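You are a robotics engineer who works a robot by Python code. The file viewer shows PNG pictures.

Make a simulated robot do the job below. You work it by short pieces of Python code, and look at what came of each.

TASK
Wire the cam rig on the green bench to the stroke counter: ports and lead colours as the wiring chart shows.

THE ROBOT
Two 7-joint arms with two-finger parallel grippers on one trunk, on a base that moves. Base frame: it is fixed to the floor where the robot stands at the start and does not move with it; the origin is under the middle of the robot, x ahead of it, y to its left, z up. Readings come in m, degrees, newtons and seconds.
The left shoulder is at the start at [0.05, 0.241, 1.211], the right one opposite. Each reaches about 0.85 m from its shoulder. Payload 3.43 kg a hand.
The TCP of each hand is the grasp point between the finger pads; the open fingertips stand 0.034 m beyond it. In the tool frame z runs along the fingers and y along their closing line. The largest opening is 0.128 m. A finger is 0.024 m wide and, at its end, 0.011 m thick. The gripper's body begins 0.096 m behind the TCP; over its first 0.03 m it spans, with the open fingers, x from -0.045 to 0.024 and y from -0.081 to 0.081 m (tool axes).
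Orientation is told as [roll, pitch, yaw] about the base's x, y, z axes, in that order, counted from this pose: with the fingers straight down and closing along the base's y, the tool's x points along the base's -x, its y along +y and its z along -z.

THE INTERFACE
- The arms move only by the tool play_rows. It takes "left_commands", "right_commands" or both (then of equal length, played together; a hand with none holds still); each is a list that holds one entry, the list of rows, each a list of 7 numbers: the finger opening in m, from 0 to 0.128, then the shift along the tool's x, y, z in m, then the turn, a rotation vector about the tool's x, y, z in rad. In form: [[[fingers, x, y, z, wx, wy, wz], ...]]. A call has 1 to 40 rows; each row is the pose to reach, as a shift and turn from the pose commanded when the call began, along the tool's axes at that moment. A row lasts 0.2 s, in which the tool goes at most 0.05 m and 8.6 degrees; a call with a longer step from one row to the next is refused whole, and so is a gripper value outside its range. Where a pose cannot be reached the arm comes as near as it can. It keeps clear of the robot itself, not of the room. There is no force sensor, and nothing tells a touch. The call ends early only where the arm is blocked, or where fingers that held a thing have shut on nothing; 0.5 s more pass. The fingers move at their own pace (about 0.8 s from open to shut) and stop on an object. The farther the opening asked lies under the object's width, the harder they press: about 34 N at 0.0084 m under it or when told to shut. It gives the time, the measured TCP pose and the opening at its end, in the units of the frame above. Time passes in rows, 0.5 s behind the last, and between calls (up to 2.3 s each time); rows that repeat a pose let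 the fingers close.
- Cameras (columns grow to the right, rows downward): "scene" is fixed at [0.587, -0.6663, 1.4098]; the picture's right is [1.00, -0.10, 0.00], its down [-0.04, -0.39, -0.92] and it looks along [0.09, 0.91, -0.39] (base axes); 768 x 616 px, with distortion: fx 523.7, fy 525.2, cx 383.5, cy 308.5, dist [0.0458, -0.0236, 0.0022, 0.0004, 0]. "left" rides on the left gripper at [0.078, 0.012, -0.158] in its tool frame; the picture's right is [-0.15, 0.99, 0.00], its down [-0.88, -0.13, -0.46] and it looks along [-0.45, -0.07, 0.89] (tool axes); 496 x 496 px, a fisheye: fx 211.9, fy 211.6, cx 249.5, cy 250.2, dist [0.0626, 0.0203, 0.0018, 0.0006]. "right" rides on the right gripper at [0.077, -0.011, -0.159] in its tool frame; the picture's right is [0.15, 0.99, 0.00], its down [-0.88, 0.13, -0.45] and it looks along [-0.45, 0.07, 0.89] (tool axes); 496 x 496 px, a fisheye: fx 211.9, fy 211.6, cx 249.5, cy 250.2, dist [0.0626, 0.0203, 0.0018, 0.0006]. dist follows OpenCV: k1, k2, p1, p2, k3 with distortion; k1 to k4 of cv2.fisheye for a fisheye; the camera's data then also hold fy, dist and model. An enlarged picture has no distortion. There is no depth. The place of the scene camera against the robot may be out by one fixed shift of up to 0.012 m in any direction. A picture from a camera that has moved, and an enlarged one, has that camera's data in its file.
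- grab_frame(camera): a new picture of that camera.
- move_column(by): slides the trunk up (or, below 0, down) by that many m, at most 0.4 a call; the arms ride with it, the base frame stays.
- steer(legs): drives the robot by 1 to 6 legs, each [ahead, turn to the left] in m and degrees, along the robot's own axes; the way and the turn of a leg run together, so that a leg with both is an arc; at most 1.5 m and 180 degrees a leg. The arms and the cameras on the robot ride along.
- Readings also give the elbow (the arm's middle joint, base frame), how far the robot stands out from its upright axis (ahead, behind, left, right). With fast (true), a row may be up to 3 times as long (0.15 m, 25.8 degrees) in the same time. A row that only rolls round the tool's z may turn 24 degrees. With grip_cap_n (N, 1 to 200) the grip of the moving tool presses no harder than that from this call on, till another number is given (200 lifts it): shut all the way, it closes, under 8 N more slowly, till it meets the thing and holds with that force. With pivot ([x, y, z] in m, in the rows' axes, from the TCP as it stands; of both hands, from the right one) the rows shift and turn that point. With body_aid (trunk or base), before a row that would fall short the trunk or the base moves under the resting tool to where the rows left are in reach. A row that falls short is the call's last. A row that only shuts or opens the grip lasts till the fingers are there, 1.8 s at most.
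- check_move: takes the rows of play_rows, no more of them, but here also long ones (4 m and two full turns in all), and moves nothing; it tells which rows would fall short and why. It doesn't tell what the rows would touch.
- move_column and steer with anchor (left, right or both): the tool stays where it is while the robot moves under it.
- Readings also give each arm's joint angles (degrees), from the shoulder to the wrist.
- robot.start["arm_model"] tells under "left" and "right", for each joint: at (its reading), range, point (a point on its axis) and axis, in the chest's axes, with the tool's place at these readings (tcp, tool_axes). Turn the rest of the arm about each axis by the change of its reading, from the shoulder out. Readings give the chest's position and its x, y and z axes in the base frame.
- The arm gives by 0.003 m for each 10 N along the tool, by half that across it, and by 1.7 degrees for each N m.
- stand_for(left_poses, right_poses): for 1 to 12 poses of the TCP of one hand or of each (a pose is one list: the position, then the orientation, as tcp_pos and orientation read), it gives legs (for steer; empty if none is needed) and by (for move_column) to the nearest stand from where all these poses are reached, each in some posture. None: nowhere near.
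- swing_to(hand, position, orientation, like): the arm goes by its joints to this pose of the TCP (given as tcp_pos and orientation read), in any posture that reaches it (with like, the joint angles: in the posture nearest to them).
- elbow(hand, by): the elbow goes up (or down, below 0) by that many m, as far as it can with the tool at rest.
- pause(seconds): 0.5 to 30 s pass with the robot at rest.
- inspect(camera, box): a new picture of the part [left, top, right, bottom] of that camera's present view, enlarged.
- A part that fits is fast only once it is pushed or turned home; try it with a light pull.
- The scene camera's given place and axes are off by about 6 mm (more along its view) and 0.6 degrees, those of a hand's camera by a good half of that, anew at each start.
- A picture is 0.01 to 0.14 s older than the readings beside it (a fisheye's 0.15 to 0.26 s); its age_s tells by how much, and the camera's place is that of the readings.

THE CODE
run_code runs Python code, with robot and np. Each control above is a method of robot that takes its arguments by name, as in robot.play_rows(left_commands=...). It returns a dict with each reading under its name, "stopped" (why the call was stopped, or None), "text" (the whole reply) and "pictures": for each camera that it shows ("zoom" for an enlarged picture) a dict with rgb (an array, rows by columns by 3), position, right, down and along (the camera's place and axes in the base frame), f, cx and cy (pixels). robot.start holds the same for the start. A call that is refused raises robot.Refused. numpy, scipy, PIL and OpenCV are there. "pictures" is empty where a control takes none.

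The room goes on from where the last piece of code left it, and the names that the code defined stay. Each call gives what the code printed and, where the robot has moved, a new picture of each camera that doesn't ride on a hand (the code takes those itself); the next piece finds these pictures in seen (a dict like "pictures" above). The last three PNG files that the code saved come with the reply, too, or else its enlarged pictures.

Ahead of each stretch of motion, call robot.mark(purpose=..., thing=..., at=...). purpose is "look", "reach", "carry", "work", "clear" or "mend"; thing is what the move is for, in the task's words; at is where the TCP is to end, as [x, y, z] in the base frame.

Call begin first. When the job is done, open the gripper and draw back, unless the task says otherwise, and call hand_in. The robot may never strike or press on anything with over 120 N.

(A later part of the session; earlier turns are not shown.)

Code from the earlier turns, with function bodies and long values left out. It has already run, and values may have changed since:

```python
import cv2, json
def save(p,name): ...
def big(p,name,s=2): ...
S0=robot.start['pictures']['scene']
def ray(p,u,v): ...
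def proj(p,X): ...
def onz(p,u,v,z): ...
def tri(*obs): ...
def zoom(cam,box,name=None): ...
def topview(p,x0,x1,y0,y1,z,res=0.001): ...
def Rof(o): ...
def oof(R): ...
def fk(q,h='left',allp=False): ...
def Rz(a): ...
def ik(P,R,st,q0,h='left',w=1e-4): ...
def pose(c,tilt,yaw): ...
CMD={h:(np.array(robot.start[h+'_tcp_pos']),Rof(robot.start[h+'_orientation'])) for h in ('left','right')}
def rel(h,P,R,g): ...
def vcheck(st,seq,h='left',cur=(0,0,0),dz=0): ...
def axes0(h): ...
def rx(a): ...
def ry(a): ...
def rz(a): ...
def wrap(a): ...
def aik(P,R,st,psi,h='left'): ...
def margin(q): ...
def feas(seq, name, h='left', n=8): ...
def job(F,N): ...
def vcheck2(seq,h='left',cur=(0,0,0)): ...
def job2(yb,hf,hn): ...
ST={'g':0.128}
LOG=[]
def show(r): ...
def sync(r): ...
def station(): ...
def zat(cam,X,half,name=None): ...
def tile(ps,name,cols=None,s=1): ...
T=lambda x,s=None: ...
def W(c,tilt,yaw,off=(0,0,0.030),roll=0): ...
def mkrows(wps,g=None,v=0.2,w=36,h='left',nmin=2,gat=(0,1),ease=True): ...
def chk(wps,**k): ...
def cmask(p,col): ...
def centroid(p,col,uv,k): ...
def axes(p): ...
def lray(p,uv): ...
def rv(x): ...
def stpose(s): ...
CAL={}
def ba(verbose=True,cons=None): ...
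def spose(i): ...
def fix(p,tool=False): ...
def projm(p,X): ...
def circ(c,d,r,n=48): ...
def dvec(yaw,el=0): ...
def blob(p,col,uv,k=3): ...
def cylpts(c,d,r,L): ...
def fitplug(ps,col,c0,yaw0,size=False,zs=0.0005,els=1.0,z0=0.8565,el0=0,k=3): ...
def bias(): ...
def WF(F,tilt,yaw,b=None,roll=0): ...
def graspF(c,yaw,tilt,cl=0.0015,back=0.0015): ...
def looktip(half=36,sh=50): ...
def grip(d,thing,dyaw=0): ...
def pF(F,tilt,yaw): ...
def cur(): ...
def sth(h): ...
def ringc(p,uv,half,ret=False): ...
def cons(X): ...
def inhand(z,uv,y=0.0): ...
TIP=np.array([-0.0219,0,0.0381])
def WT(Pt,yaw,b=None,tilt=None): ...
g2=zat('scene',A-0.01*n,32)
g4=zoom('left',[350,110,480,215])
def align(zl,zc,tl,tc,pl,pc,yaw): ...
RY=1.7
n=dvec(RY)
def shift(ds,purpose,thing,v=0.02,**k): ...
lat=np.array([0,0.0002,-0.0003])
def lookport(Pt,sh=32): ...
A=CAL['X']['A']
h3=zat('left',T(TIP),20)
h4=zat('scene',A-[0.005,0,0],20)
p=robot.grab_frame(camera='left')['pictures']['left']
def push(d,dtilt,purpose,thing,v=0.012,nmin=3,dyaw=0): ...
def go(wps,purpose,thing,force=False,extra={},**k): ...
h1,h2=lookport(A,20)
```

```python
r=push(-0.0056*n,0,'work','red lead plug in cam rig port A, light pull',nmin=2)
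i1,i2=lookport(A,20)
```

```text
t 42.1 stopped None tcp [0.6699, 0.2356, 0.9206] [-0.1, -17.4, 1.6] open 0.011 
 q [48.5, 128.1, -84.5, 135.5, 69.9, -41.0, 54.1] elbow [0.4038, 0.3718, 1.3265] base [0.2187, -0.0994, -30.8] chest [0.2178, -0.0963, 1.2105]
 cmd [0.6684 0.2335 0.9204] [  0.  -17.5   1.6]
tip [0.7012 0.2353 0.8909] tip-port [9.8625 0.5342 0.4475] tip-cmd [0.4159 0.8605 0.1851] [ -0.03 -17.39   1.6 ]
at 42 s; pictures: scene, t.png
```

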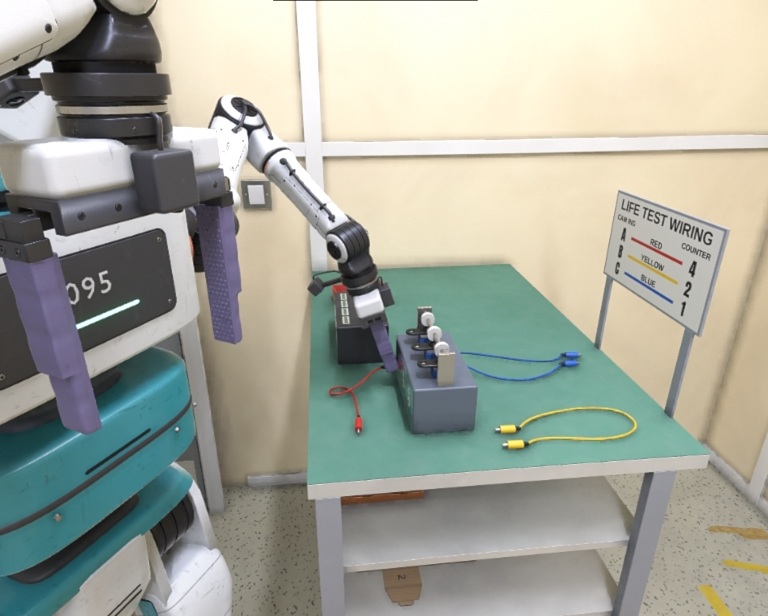

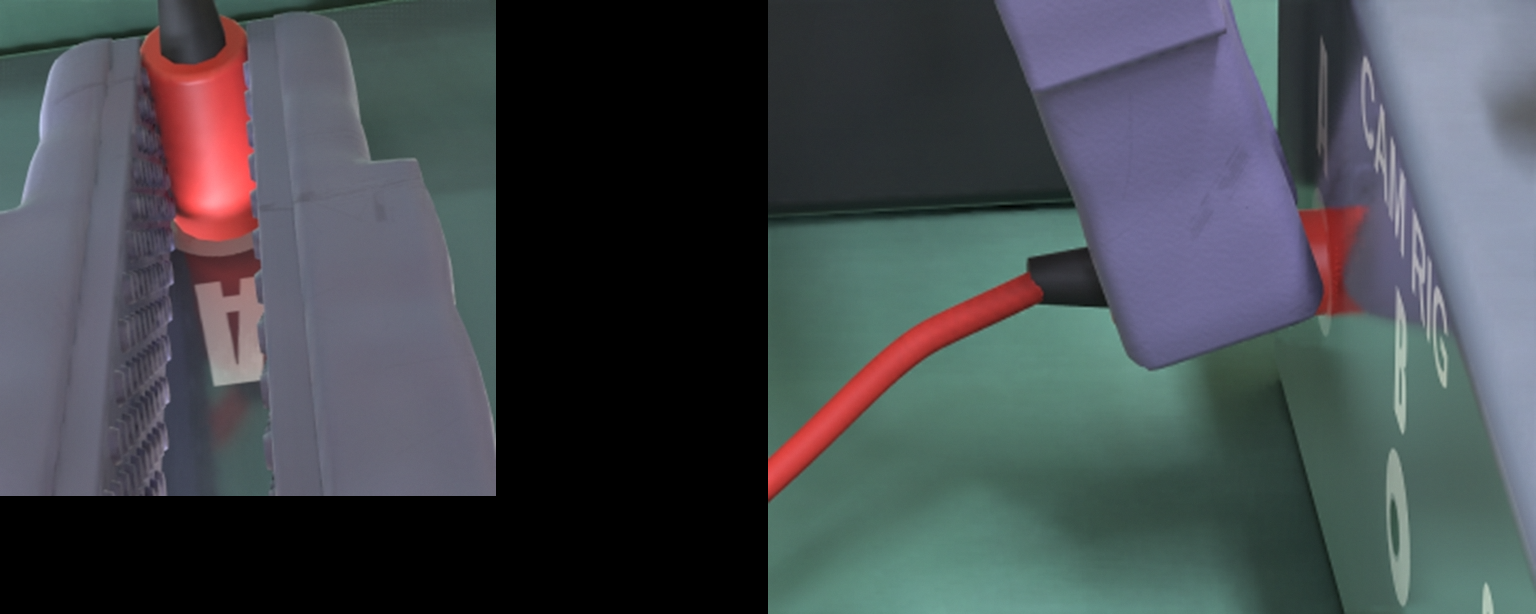

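```python
j1=zat('left',[0.615,0.09,0.856],32);j2=zat('scene',[0.60,0.13,0.856],50);tile([j1,j2],'t.png');big(LOG[-1]['pic'],'l.png')
c0=onz(fix(S0),359,426,0.856);print(c0)
cR1=fitplug([j1,j2],'r',c0,-85,z0=0.8558,els=5,k=5)
for nme,uv in {'4':(139,386),'3':(219,373),'2':(301,360),'1':(387,346)}.items():
    c=ringc(g4,uv,(30 if nme in '12' else 22,6));print(nme,onz(fix(g4),*uv,0.8904))
```

```text
[0.6064 0.0948 0.856 ]
plug [0.6062 0.0962 0.8565] yaw -92.9 el -3.3 r 6.50 L 26.00 off [-0.01  0.01 -0.22 -0.77 -1.1   0.23] rms 0.48
(139, 386) [138.6 385.7] [36.75  8.75]
4 [0.57   0.3526 0.8904]
(219, 373) [218.5 372.9] [41.75  7.75]
3 [0.5689 0.397  0.8904]
(301, 360) [301.3 359.7] [48.25  7.25]
2 [0.5679 0.4409 0.8904]
(387, 346) [387.9 346.1] [55.   6.5]
1 [0.5667 0.485  0.8904]
at 42 s; pictures: t.png, l.png
```

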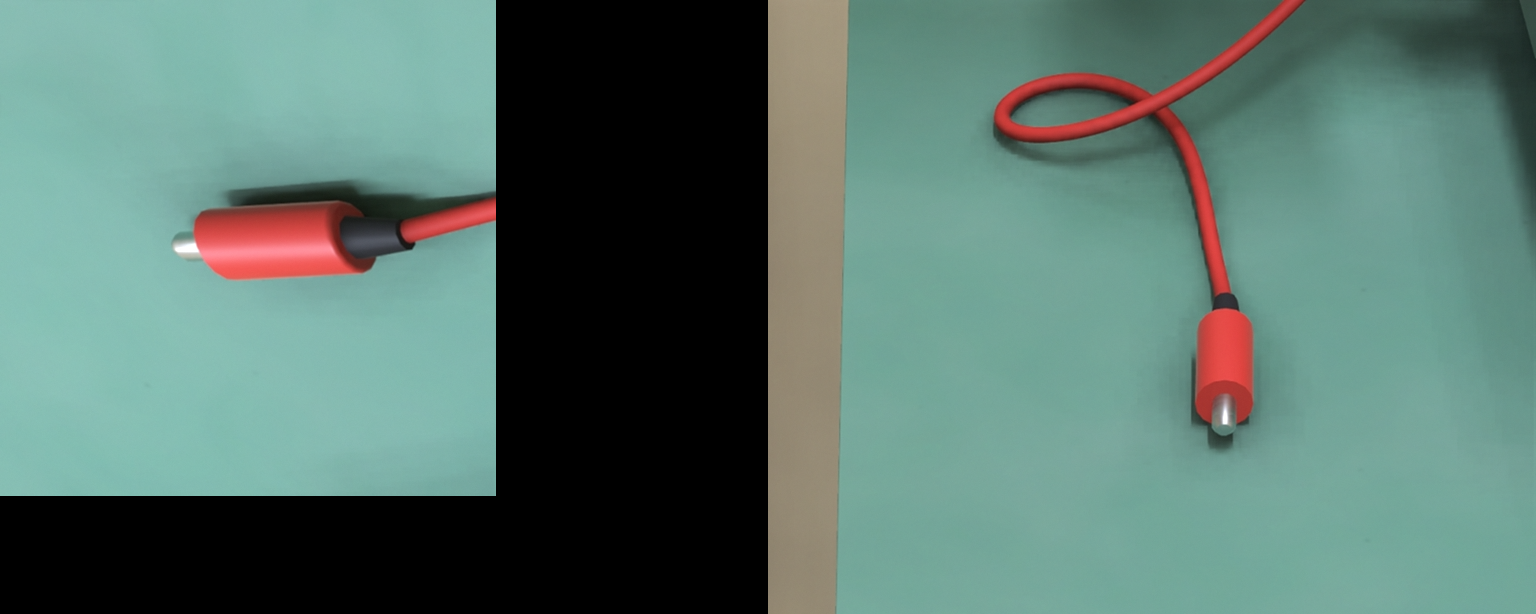

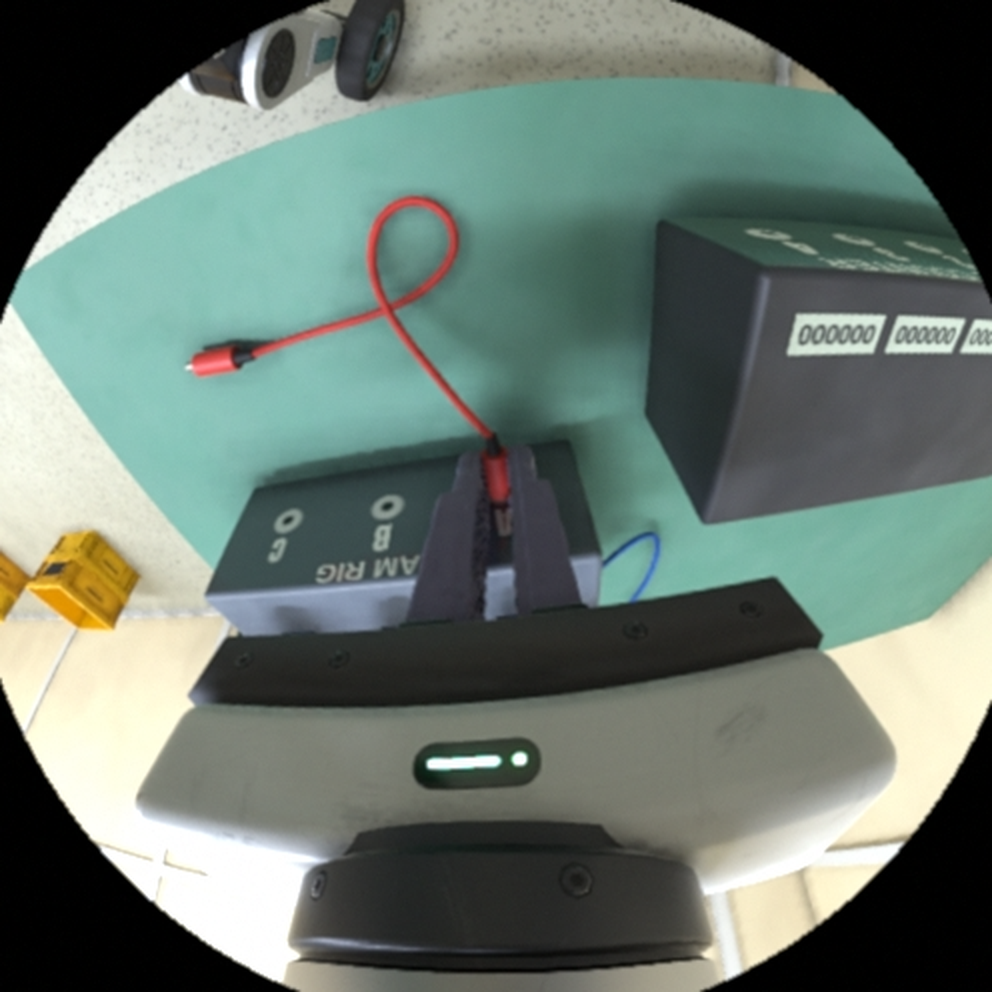

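```python
ZT=0.8493
PORT={k:onz(fix(g4),*uv,0.8904) for k,uv in {'4':(138.6,385.7),'3':(218.5,372.9),'2':(301.3,359.7),'1':(387.9,346.1)}.items()}
for tl in (0,5,10):
    F=graspF(cR1[0],-93,tl,back=0.002)
    wp=[WF([0.668,0.233,0.925],15,0),WF([0.635,0.15,0.925],8,-50),WF(F+[0,0,0.035],tl,-93),WF(F,tl,-93),WF([0.61,0.13,0.95],tl,-80),WF([0.57,0.25,0.97],tl,-35),WF([0.535,0.33,0.92],tl,0),WF([0.535,0.353,0.886],tl,1.4),WF([0.562,0.353,0.886],tl,1.4)]
    print(tl,robot.check_move(left_commands=[[rel('left',*w,0.03) for w in wp]])['text'])
    if tl==5: feas([('',list(w[0])+list(oof(w[1])),sth(-30.8)) for w in wp+wp[-1:]],'f0.png')
```

```text
0 left hand would fall short: row 7, 8 (row 7: joint 2 at its end (1 is at the shoulder); short by 0.055 m and 19.0 degrees; another posture of the arm reaches the last pose; with body_aid the robot looks for a place from which the rows are in reach)
5 left hand would fall short: row 7, 8, 9 (row 7: joint 2 at its end (1 is at the shoulder); short by 0.087 m and 31.0 degrees; another posture of the arm reaches the last pose; with body_aid the robot looks for a place from which the rows are in reach)
10 left hand would fall short: row 6, 7, 8, 9 (row 6: joint 2 at its end (1 is at the shoulder); short by 0.02 m and 7.0 degrees; another posture of the arm reaches the last pose; with body_aid the robot looks for a place from which the rows are in reach)
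at 42 s; pictures: scene, f0.png
```

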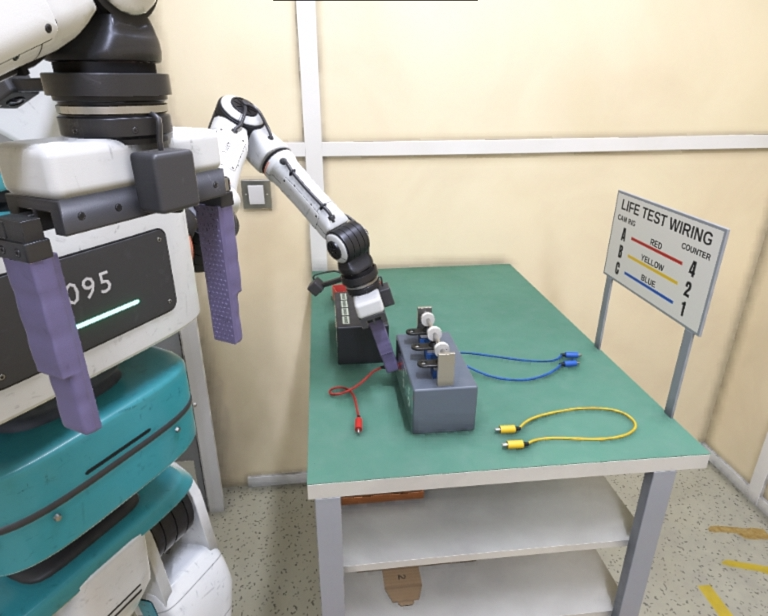

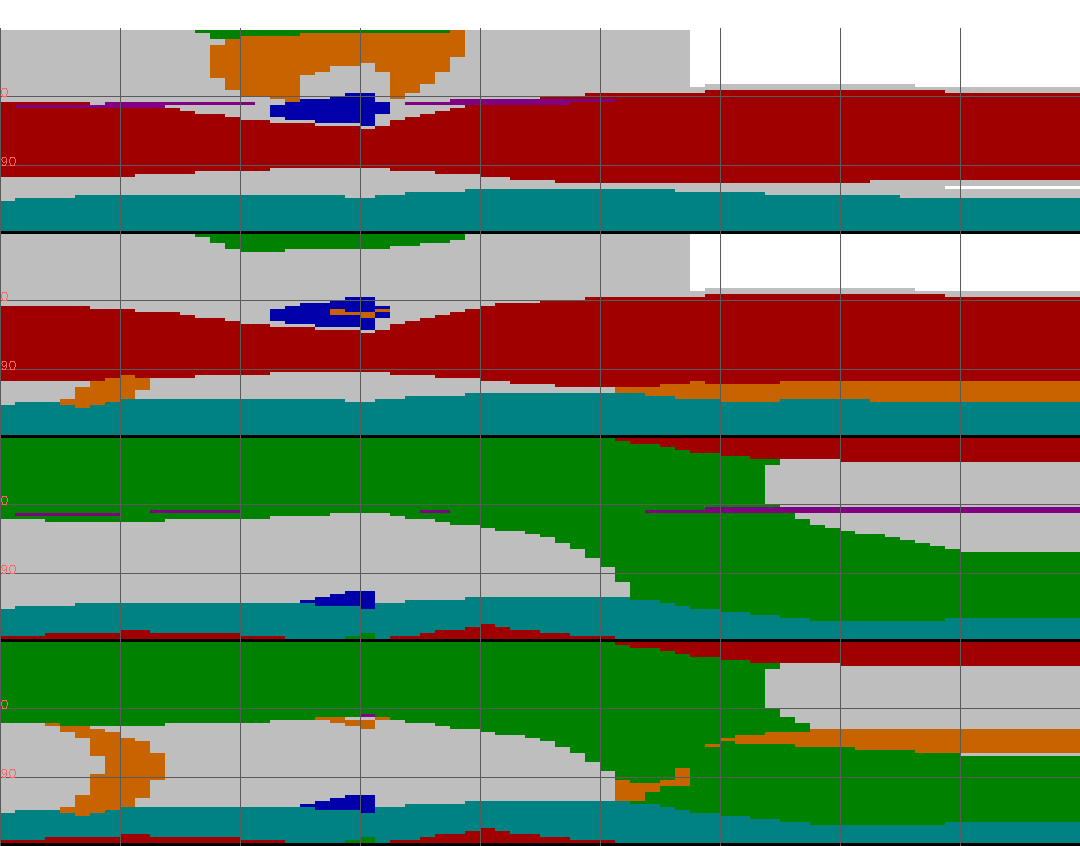

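```python
def release(thing,g=0.030):
    P,R=CMD['left'];robot.mark(purpose='clear',thing=thing,at=[round(float(x),4) for x in P])
    r=robot.play_rows(left_commands=[[[g,0,0,0,0,0,0]]]);ST['g']=g;show(r);return r
r=release('red lead plug in port A')
F=graspF(cR1[0],-93,3,back=0.0025)
wp=[WF([0.668,0.233,0.925],15,0),WF([0.635,0.15,0.925],8,-55),WF(F+[0,0,0.03],3,-93)]
r=go(wp,'reach','red lead, other plug',v=0.15,w=40)
k1,k2=looktip(40,70);big(LOG[-1]['pic'],'l.png');k3=zat('scene',A-[0.01,0,0],20,'s.png')
```

```text
t 42.9 stopped None tcp [0.6698, 0.2357, 0.9206] [-0.1, -17.4, 1.6] open 0.0302 
 q [48.5, 128.1, -84.6, 135.5, 69.9, -41.0, 54.1] elbow [0.404, 0.373, 1.3288] base [0.2186, -0.0994, -30.8] chest [0.2177, -0.0963, 1.2106]
 cmd [0.6684 0.2335 0.9204] [  0.  -17.5   1.6]
t 46.5 stopped None tcp [0.606, 0.1009, 0.9146] [-0.2, -2.9, -93.2] open 0.0302 
 q [39.4, 107.4, -62.8, 142.7, 81.9, -63.4, -22.3] elbow [0.5036, 0.3645, 1.2766] base [0.2186, -0.0994, -30.8] chest [0.2178, -0.0963, 1.2107]
 cmd [0.6064 0.1005 0.9154] [  0.  -3. -93.]
F [0.6054 0.0986 0.8806] [ -0.22  -2.83 -93.18] bias [-0.0009 -0.0001 -0.0008]
at 46 s; pictures: scene, t.png, l.png, s.png
```

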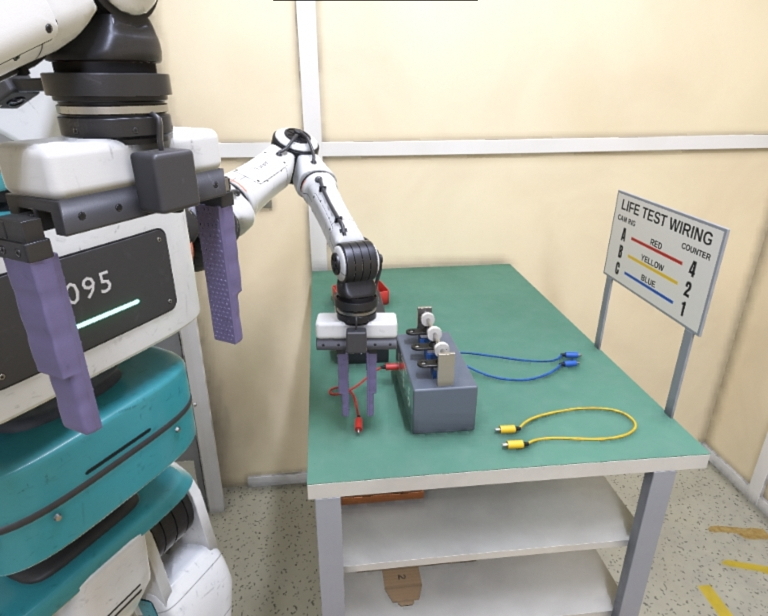

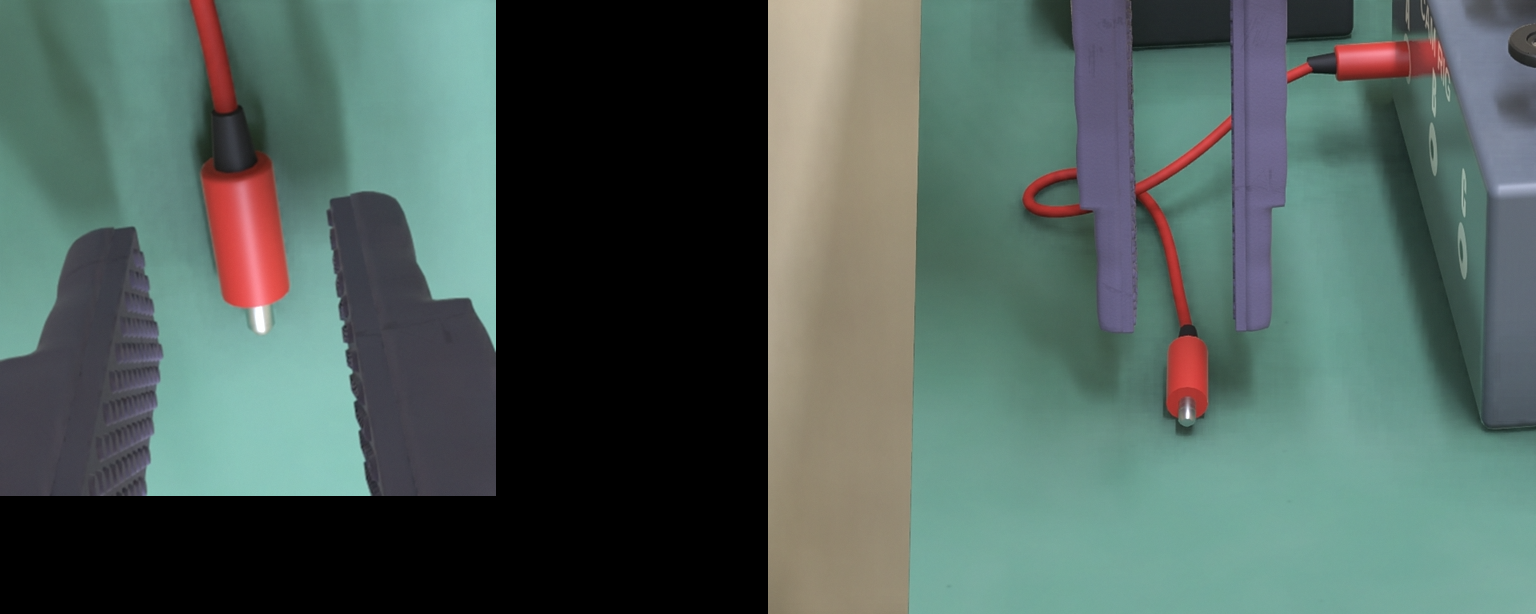

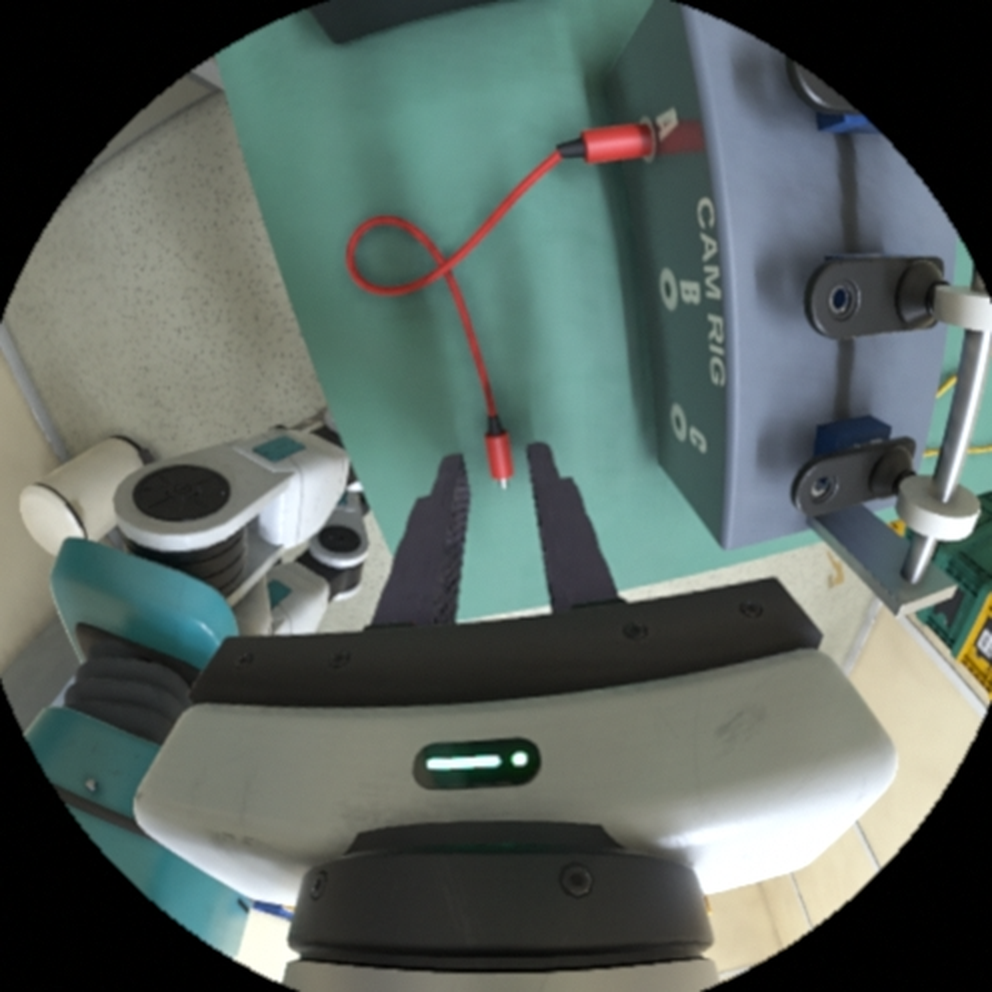

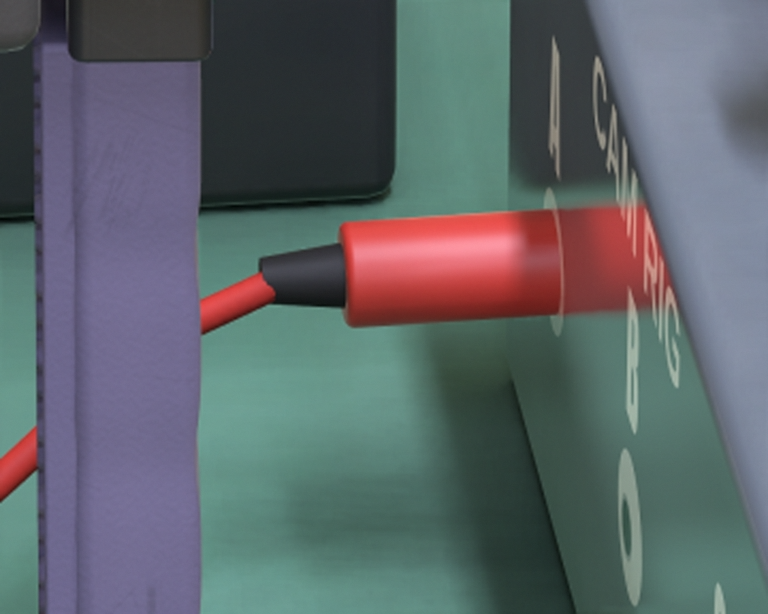

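```python
def descend_grip(c,yaw,tilt,thing,back=0.0025,cl=0.0015,via=None):
    b,_=bias();F=graspF(c,yaw,tilt,cl=cl,back=back)
    wps=([WF(F+[0,0,via],tilt,yaw,b)] if via else [])+[WF(F,tilt,yaw,b)]
    rows,g=mkrows(wps,v=0.06);rows+=[rows[-1],[0.0]+rows[-1][1:]]
    ck=robot.check_move(left_commands=[rows])['text']
    if 'every row' not in ck: raise RuntimeError(ck)
    robot.mark(purpose='reach',thing=thing,at=[round(float(x),4) for x in wps[-1][0]])
    r=robot.play_rows(left_commands=[rows]);ST['g']=0.0;CMD['left']=wps[-1];show(r);print('F wanted',F);return r
c,yw,el=fitplug([k1,j1,k2],'r',cR1[0],-93,z0=0.8558,els=5,k=5)
r=descend_grip(c,yw+0.2,3,'red lead, other plug')
m1,m2=looktip(30,40)
```

```text
plug [0.6059 0.0969 0.8574] yaw -93.1 el -3.2 r 6.49 L 26.00 off [-0.05 -0.01 -0.35 -0.02  0.06 -0.52 -0.42 -0.1   0.33] rms 0.46
t 48.5 stopped None tcp [0.6071, 0.1011, 0.8861] [-0.2, -2.8, -93.1] open 0.0117 
 q [36.4, 104.4, -66.1, 140.8, 75.7, -60.3, -20.1] elbow [0.5147, 0.3622, 1.2623] base [0.2186, -0.0994, -30.8] chest [0.2177, -0.0963, 1.2107]
 cmd [0.607  0.1013 0.8862] [  0.   -3.  -92.9]
F wanted [0.606  0.0994 0.8514]
F [0.606  0.0995 0.8526] [ -0.19  -2.79 -93.03] bias [-0.0009 -0.      0.0003]
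at 49 s; pictures: scene, t.png
```

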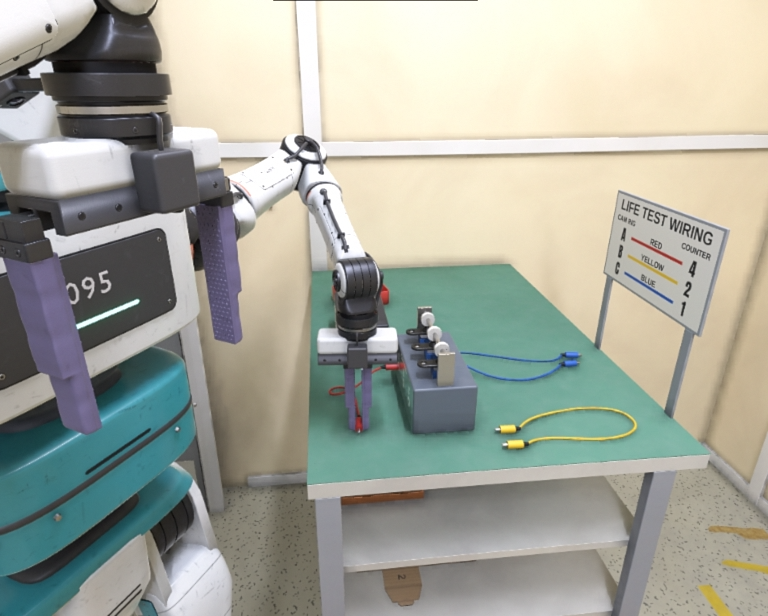

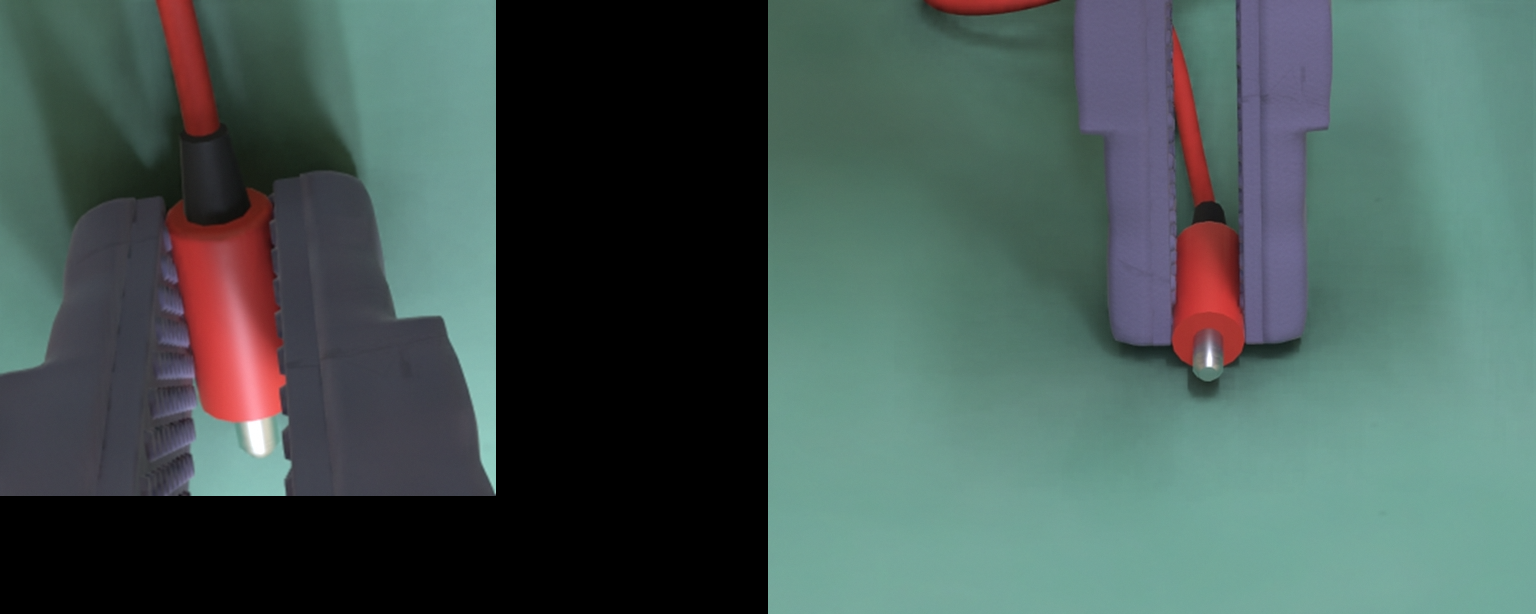

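```python
r=go([WF([0.609,0.108,0.895],3,-88),WF([0.635,0.165,0.94],3,-24)],'carry','red lead, other plug',v=0.12,w=40)
m3,m4=looktip(30,32);big(LOG[-1]['pic'],'l.png');zoom('scene',[290,310,430,440],'s.png')
for hn in (-14,-10,-6):
    C=Rz(hn+30.8);c0=np.r_[cur()[:2],0];Fh=C@(np.array([0.635,0.165,0.94])-c0)+c0;N=sth(hn)
    print(hn,Fh,vcheck2([('',pF([0.53,0.352,0.886],3,1.4),N),('',pF([0.563,0.352,0.886],3,1.4),N),('',pF([0.55,0.352,1.0],3,1.4),N)],cur=cur()))
```

```text
t 51.9 stopped None tcp [0.6329, 0.165, 0.9731] [0.0, -3.1, -24.1] open 0.0116 
 q [46.2, 123.8, -61.9, 138.9, 96.5, -63.4, 26.6] elbow [0.4283, 0.3686, 1.3265] base [0.2186, -0.0994, -30.8] chest [0.2178, -0.0963, 1.2105]
 cmd [0.6334 0.1657 0.974 ] [  0.  -3. -24.]
F [0.6342 0.1646 0.9384] [ -0.05  -3.09 -24.11] bias [-0.0008 -0.0004 -0.0016]
-14 [0.5417 0.2744 0.94  ] every row is in reach
-10 [0.515  0.2961 0.94  ] every row is in reach
-6 [0.4869 0.3159 0.94  ] every row is in reach
at 52 s; pictures: scene, t.png, l.png, s.png
```

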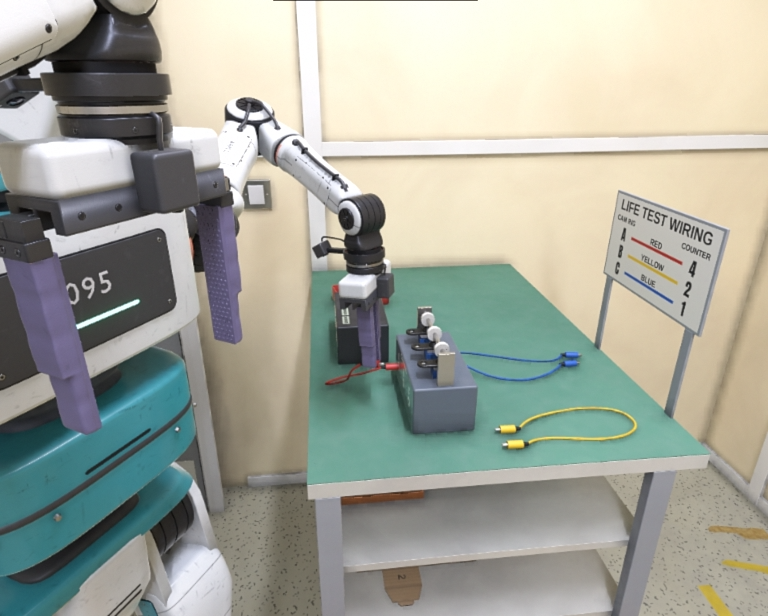

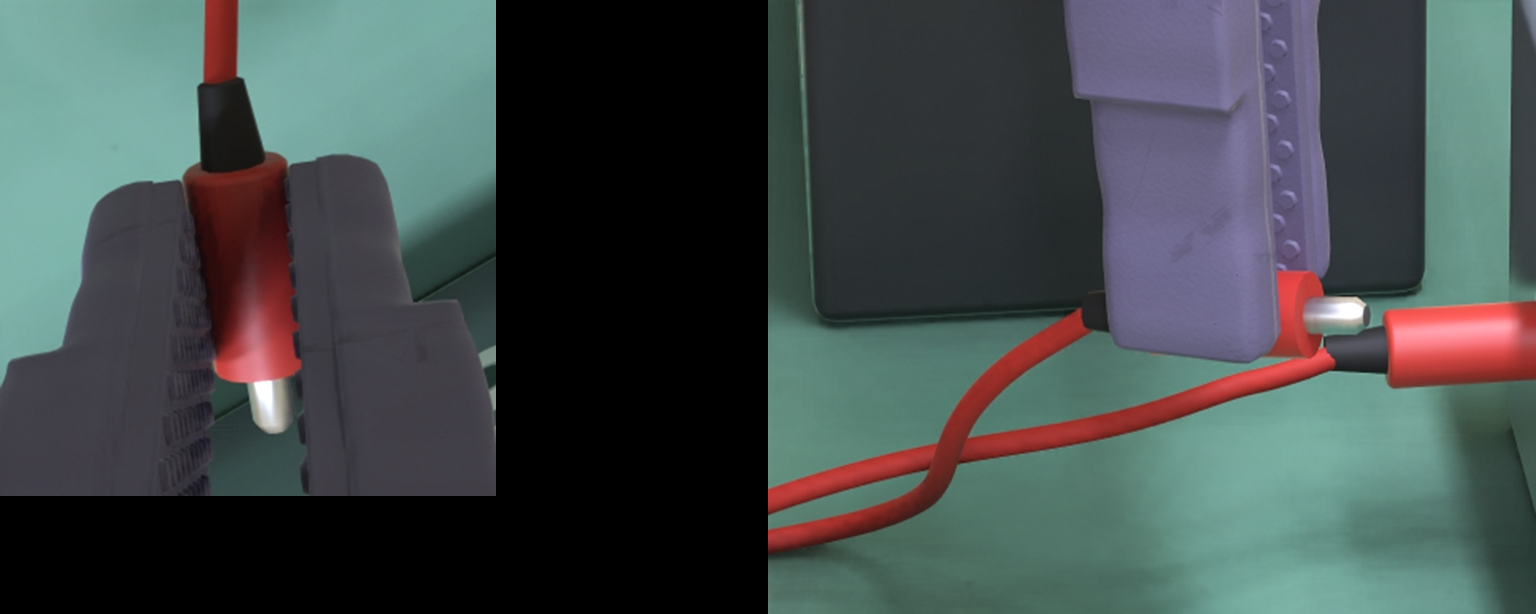

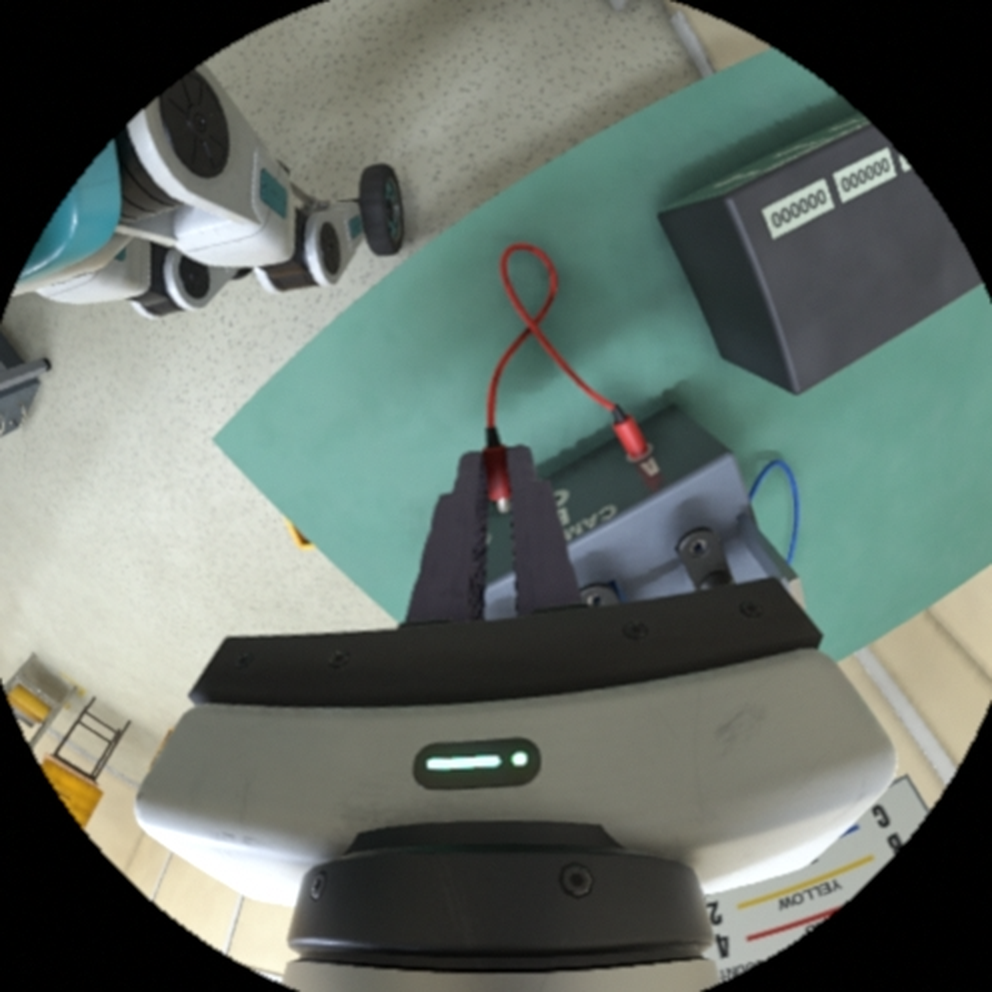

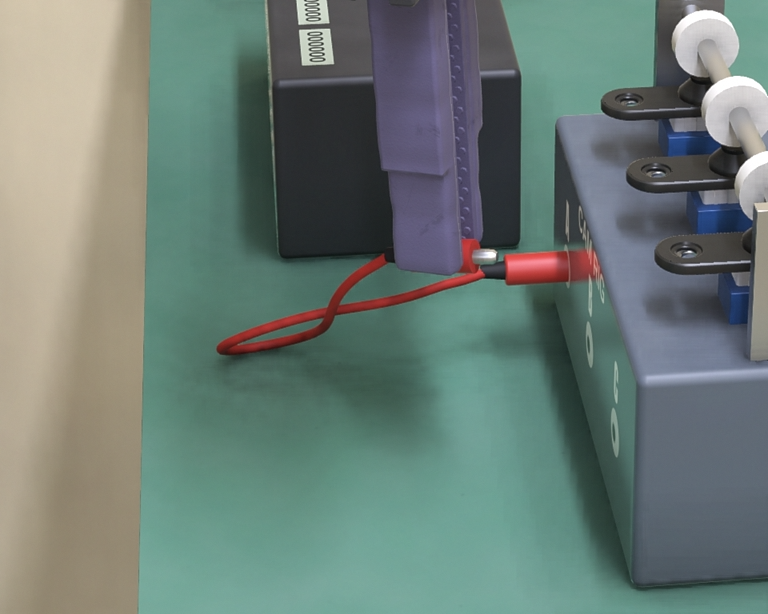

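```python
def held(zl,zc,tl,tc,bl,bc):
    t,e=tri((fix(zl,True),*tl),(fix(zc,True),*tc));b,e2=tri((fix(zl,True),*bl),(fix(zc,True),*bc));d=t-b
    print('tip',t,e,'boot',b,e2,'len',np.linalg.norm(d).round(4),'tilt needed',np.degrees(np.arctan2(d[2],-d[0])).round(1),'yaw',np.degrees(np.arctan2(d[1],-d[0])).round(1));return t,np.degrees(np.arctan2(d[2],-d[0]))
held(m1,m2,(259,449),(440,372),(203,134),(440,212))
held(m3,m4,(273,427),(598,315),(221,82),(318,311))
n1=zat('left',[0.57,0.2,0.88],50);n2=zat('scene',[0.59,0.2,0.89],50);tile([n1,n2],'t.png')
```

```text
tip [-0.0232  0.0002  0.032 ] [0.0002, 0.0002] boot [ 0.0211 -0.0001  0.027 ] [0.0002, 0.0002] len 0.0446 tilt needed 6.4 yaw 0.3
tip [-0.0228 -0.0001  0.0321] [0.0004, 0.0004] boot [ 0.0221 -0.0001  0.037 ] [0.0, 0.0] len 0.0452 tilt needed -6.2 yaw -0.0
at 52 s; pictures: t.png
```

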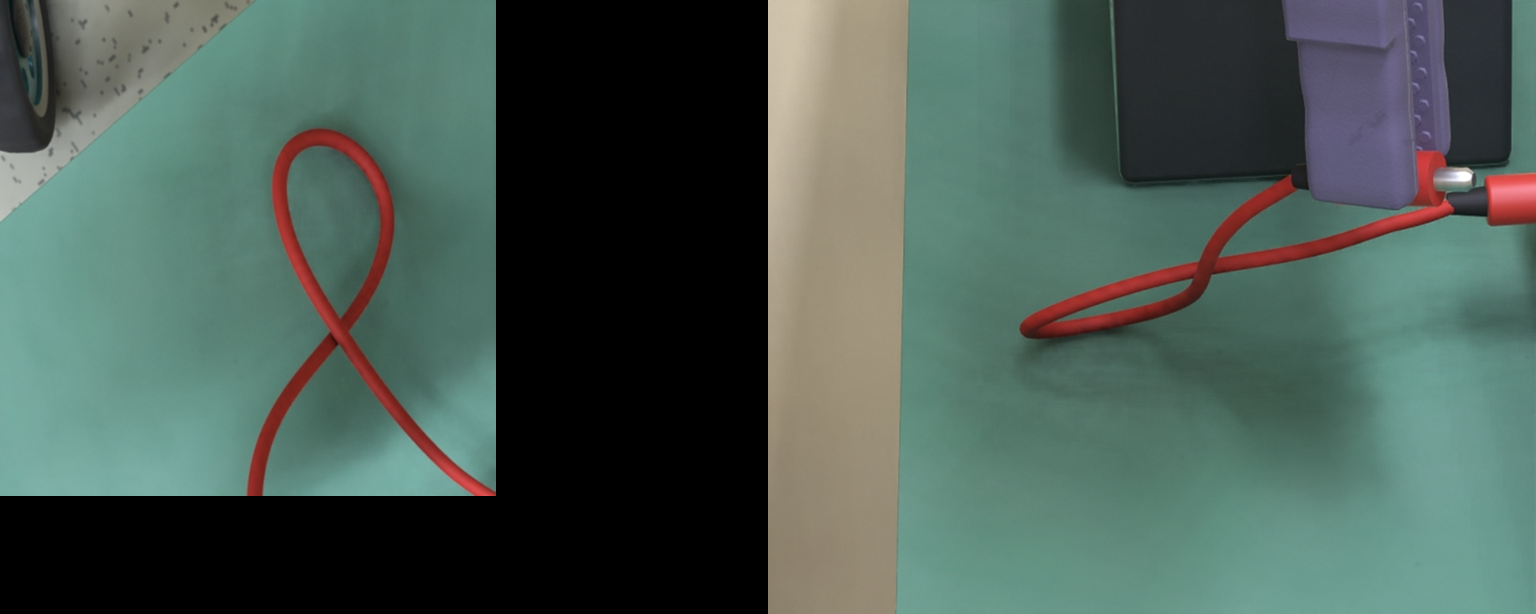

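```python
r=go([WF([0.615,0.23,0.925],0,-5),WF([0.60,0.272,0.88],-3,15)],'carry','red lead, other plug',v=0.08)
m3,m4=looktip(30,32);big(LOG[-1]['pic'],'l.png');zoom('scene',[290,310,430,440],'s.png')
```

```text
t 54.6 stopped None tcp [0.6018, 0.2733, 0.9162] [-0.1, 3.0, 15.3] open 0.0116 
 q [44.1, 130.5, -83.7, 127.7, 99.0, -51.3, 40.7] elbow [0.3984, 0.364, 1.3435] base [0.2186, -0.0994, -30.8] chest [0.2178, -0.0964, 1.2105]
 cmd [0.6017 0.2725 0.914 ] [-0.  3. 15.]
F [0.6    0.2723 0.8827] [-0.1   3.02 15.19] bias [-0.      0.0003  0.0027]
at 55 s; pictures: scene, t.png, l.png, s.png
```

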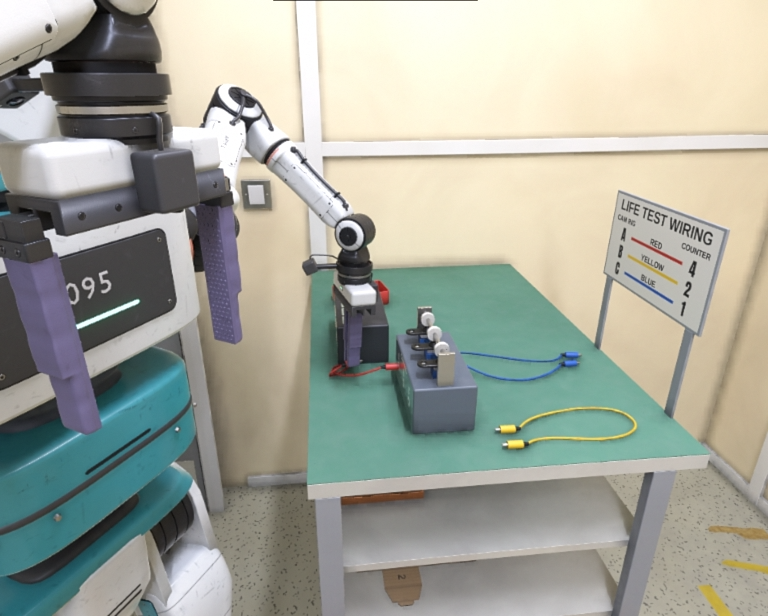

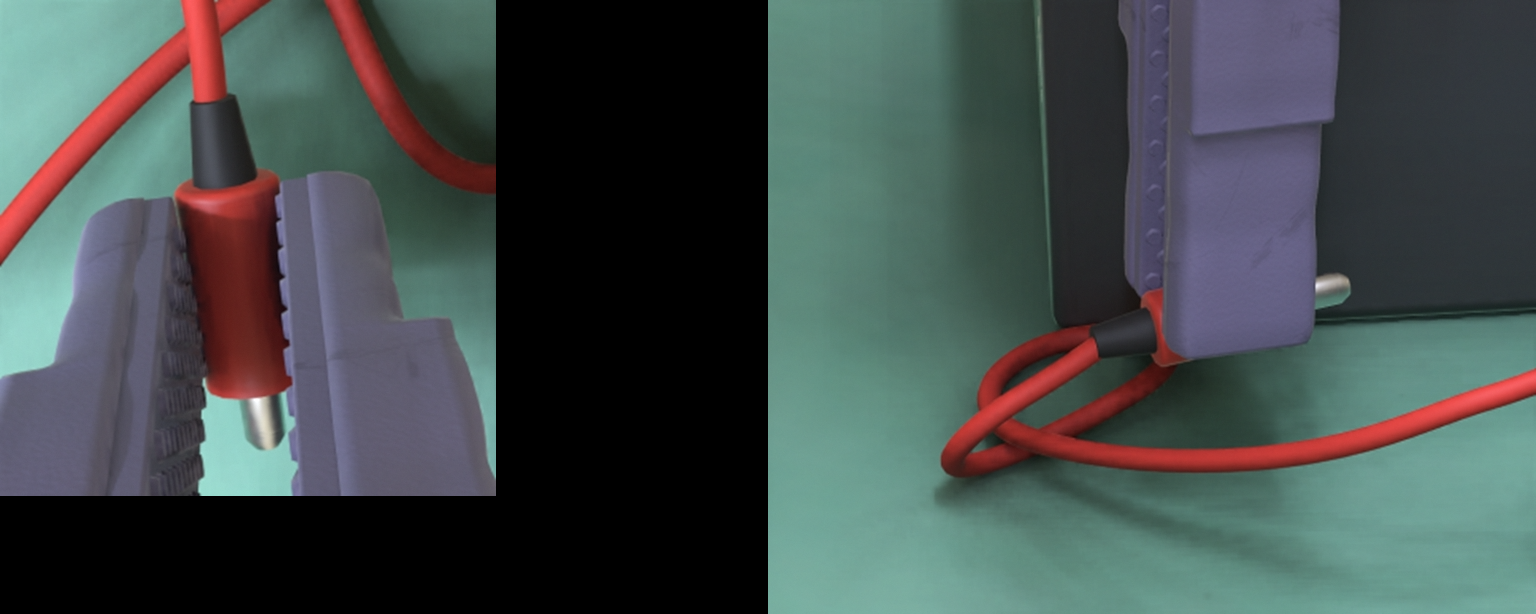

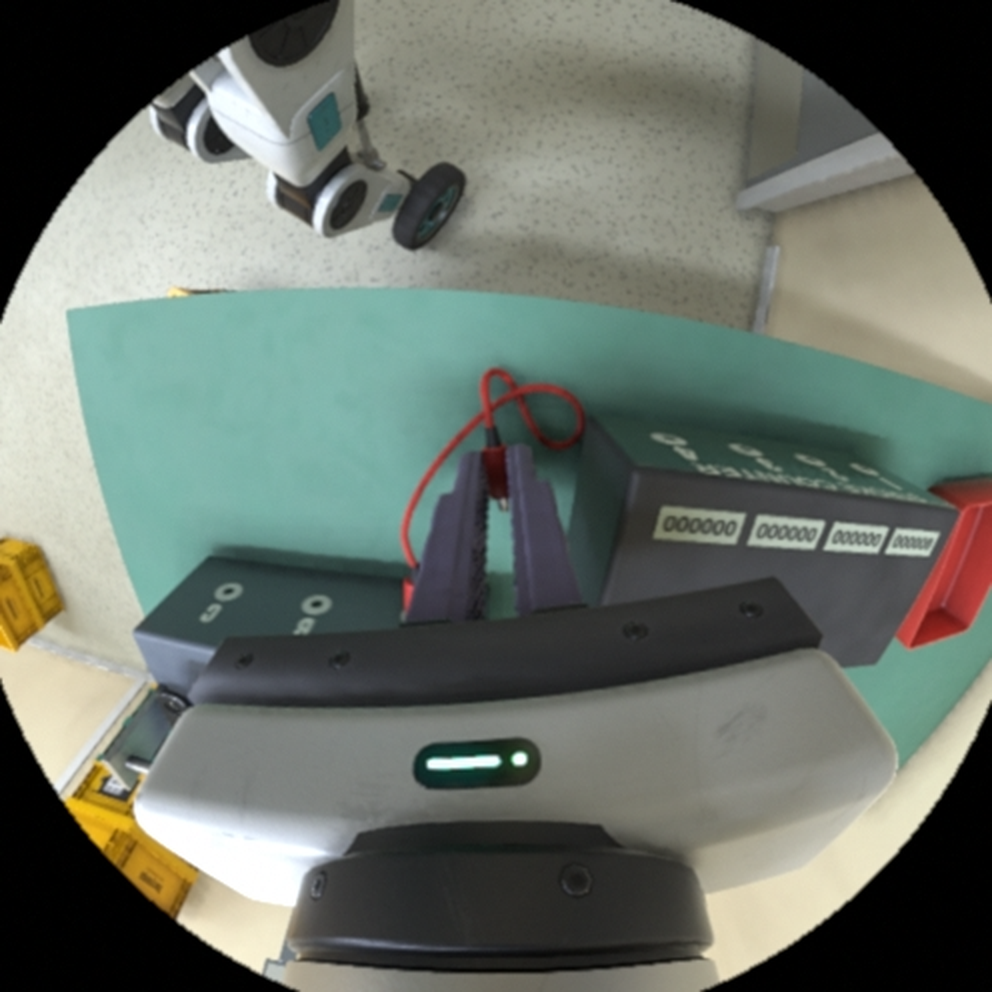

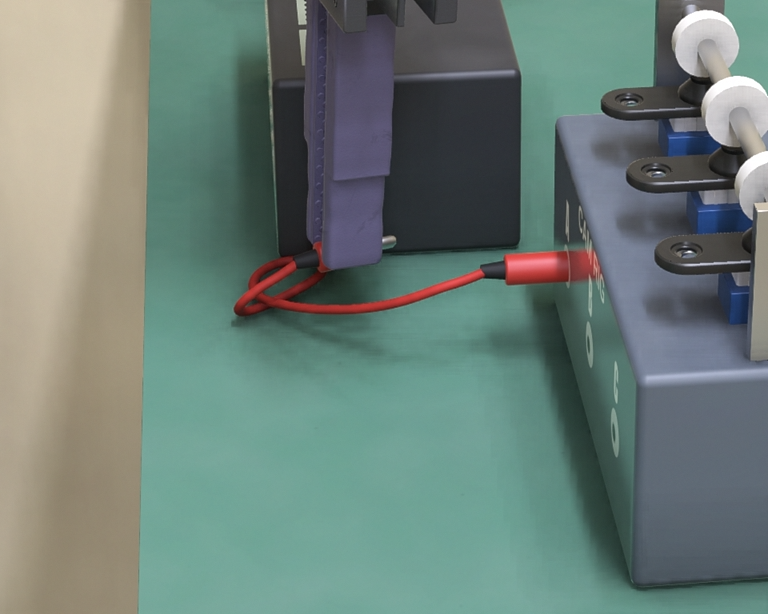

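```python
held(m3,m4,(266,446),(580,287),(213,98),(326,342))
def hpic():
    p=dict(LOG[-1]['pic']);p['cam']='left';p['st']=len(LOG)-1;return p
n1=zat('left',[0.58,0.27,0.86],60);n2=zat('scene',[0.59,0.27,0.87],45)
tv=topview(fix(n1),0.49,0.70,0.17,0.38,0.856,0.0004)
for sg in (1,-1):
    pts=np.array([T([x,sg*y,0.034])[:2] for x,y in ((0.012,0.008),(0.012,0.02),(-0.012,0.02),(-0.012,0.008))]);cv2.polylines(tv,[np.stack([(0.38-pts[:,1])/0.0004,(0.70-pts[:,0])/0.0004],1).astype(np.int32)],True,(255,255,0),1)
tile([n1,tv],'t.png');save(n2,'s.png')
```

```text
tip [-0.0233 -0.0002  0.0337] [0.0003, 0.0003] boot [ 0.0218 -0.0001  0.0381] [0.0, 0.0] len 0.0453 tilt needed -5.6 yaw -0.2
at 55 s; pictures: t.png, s.png
```

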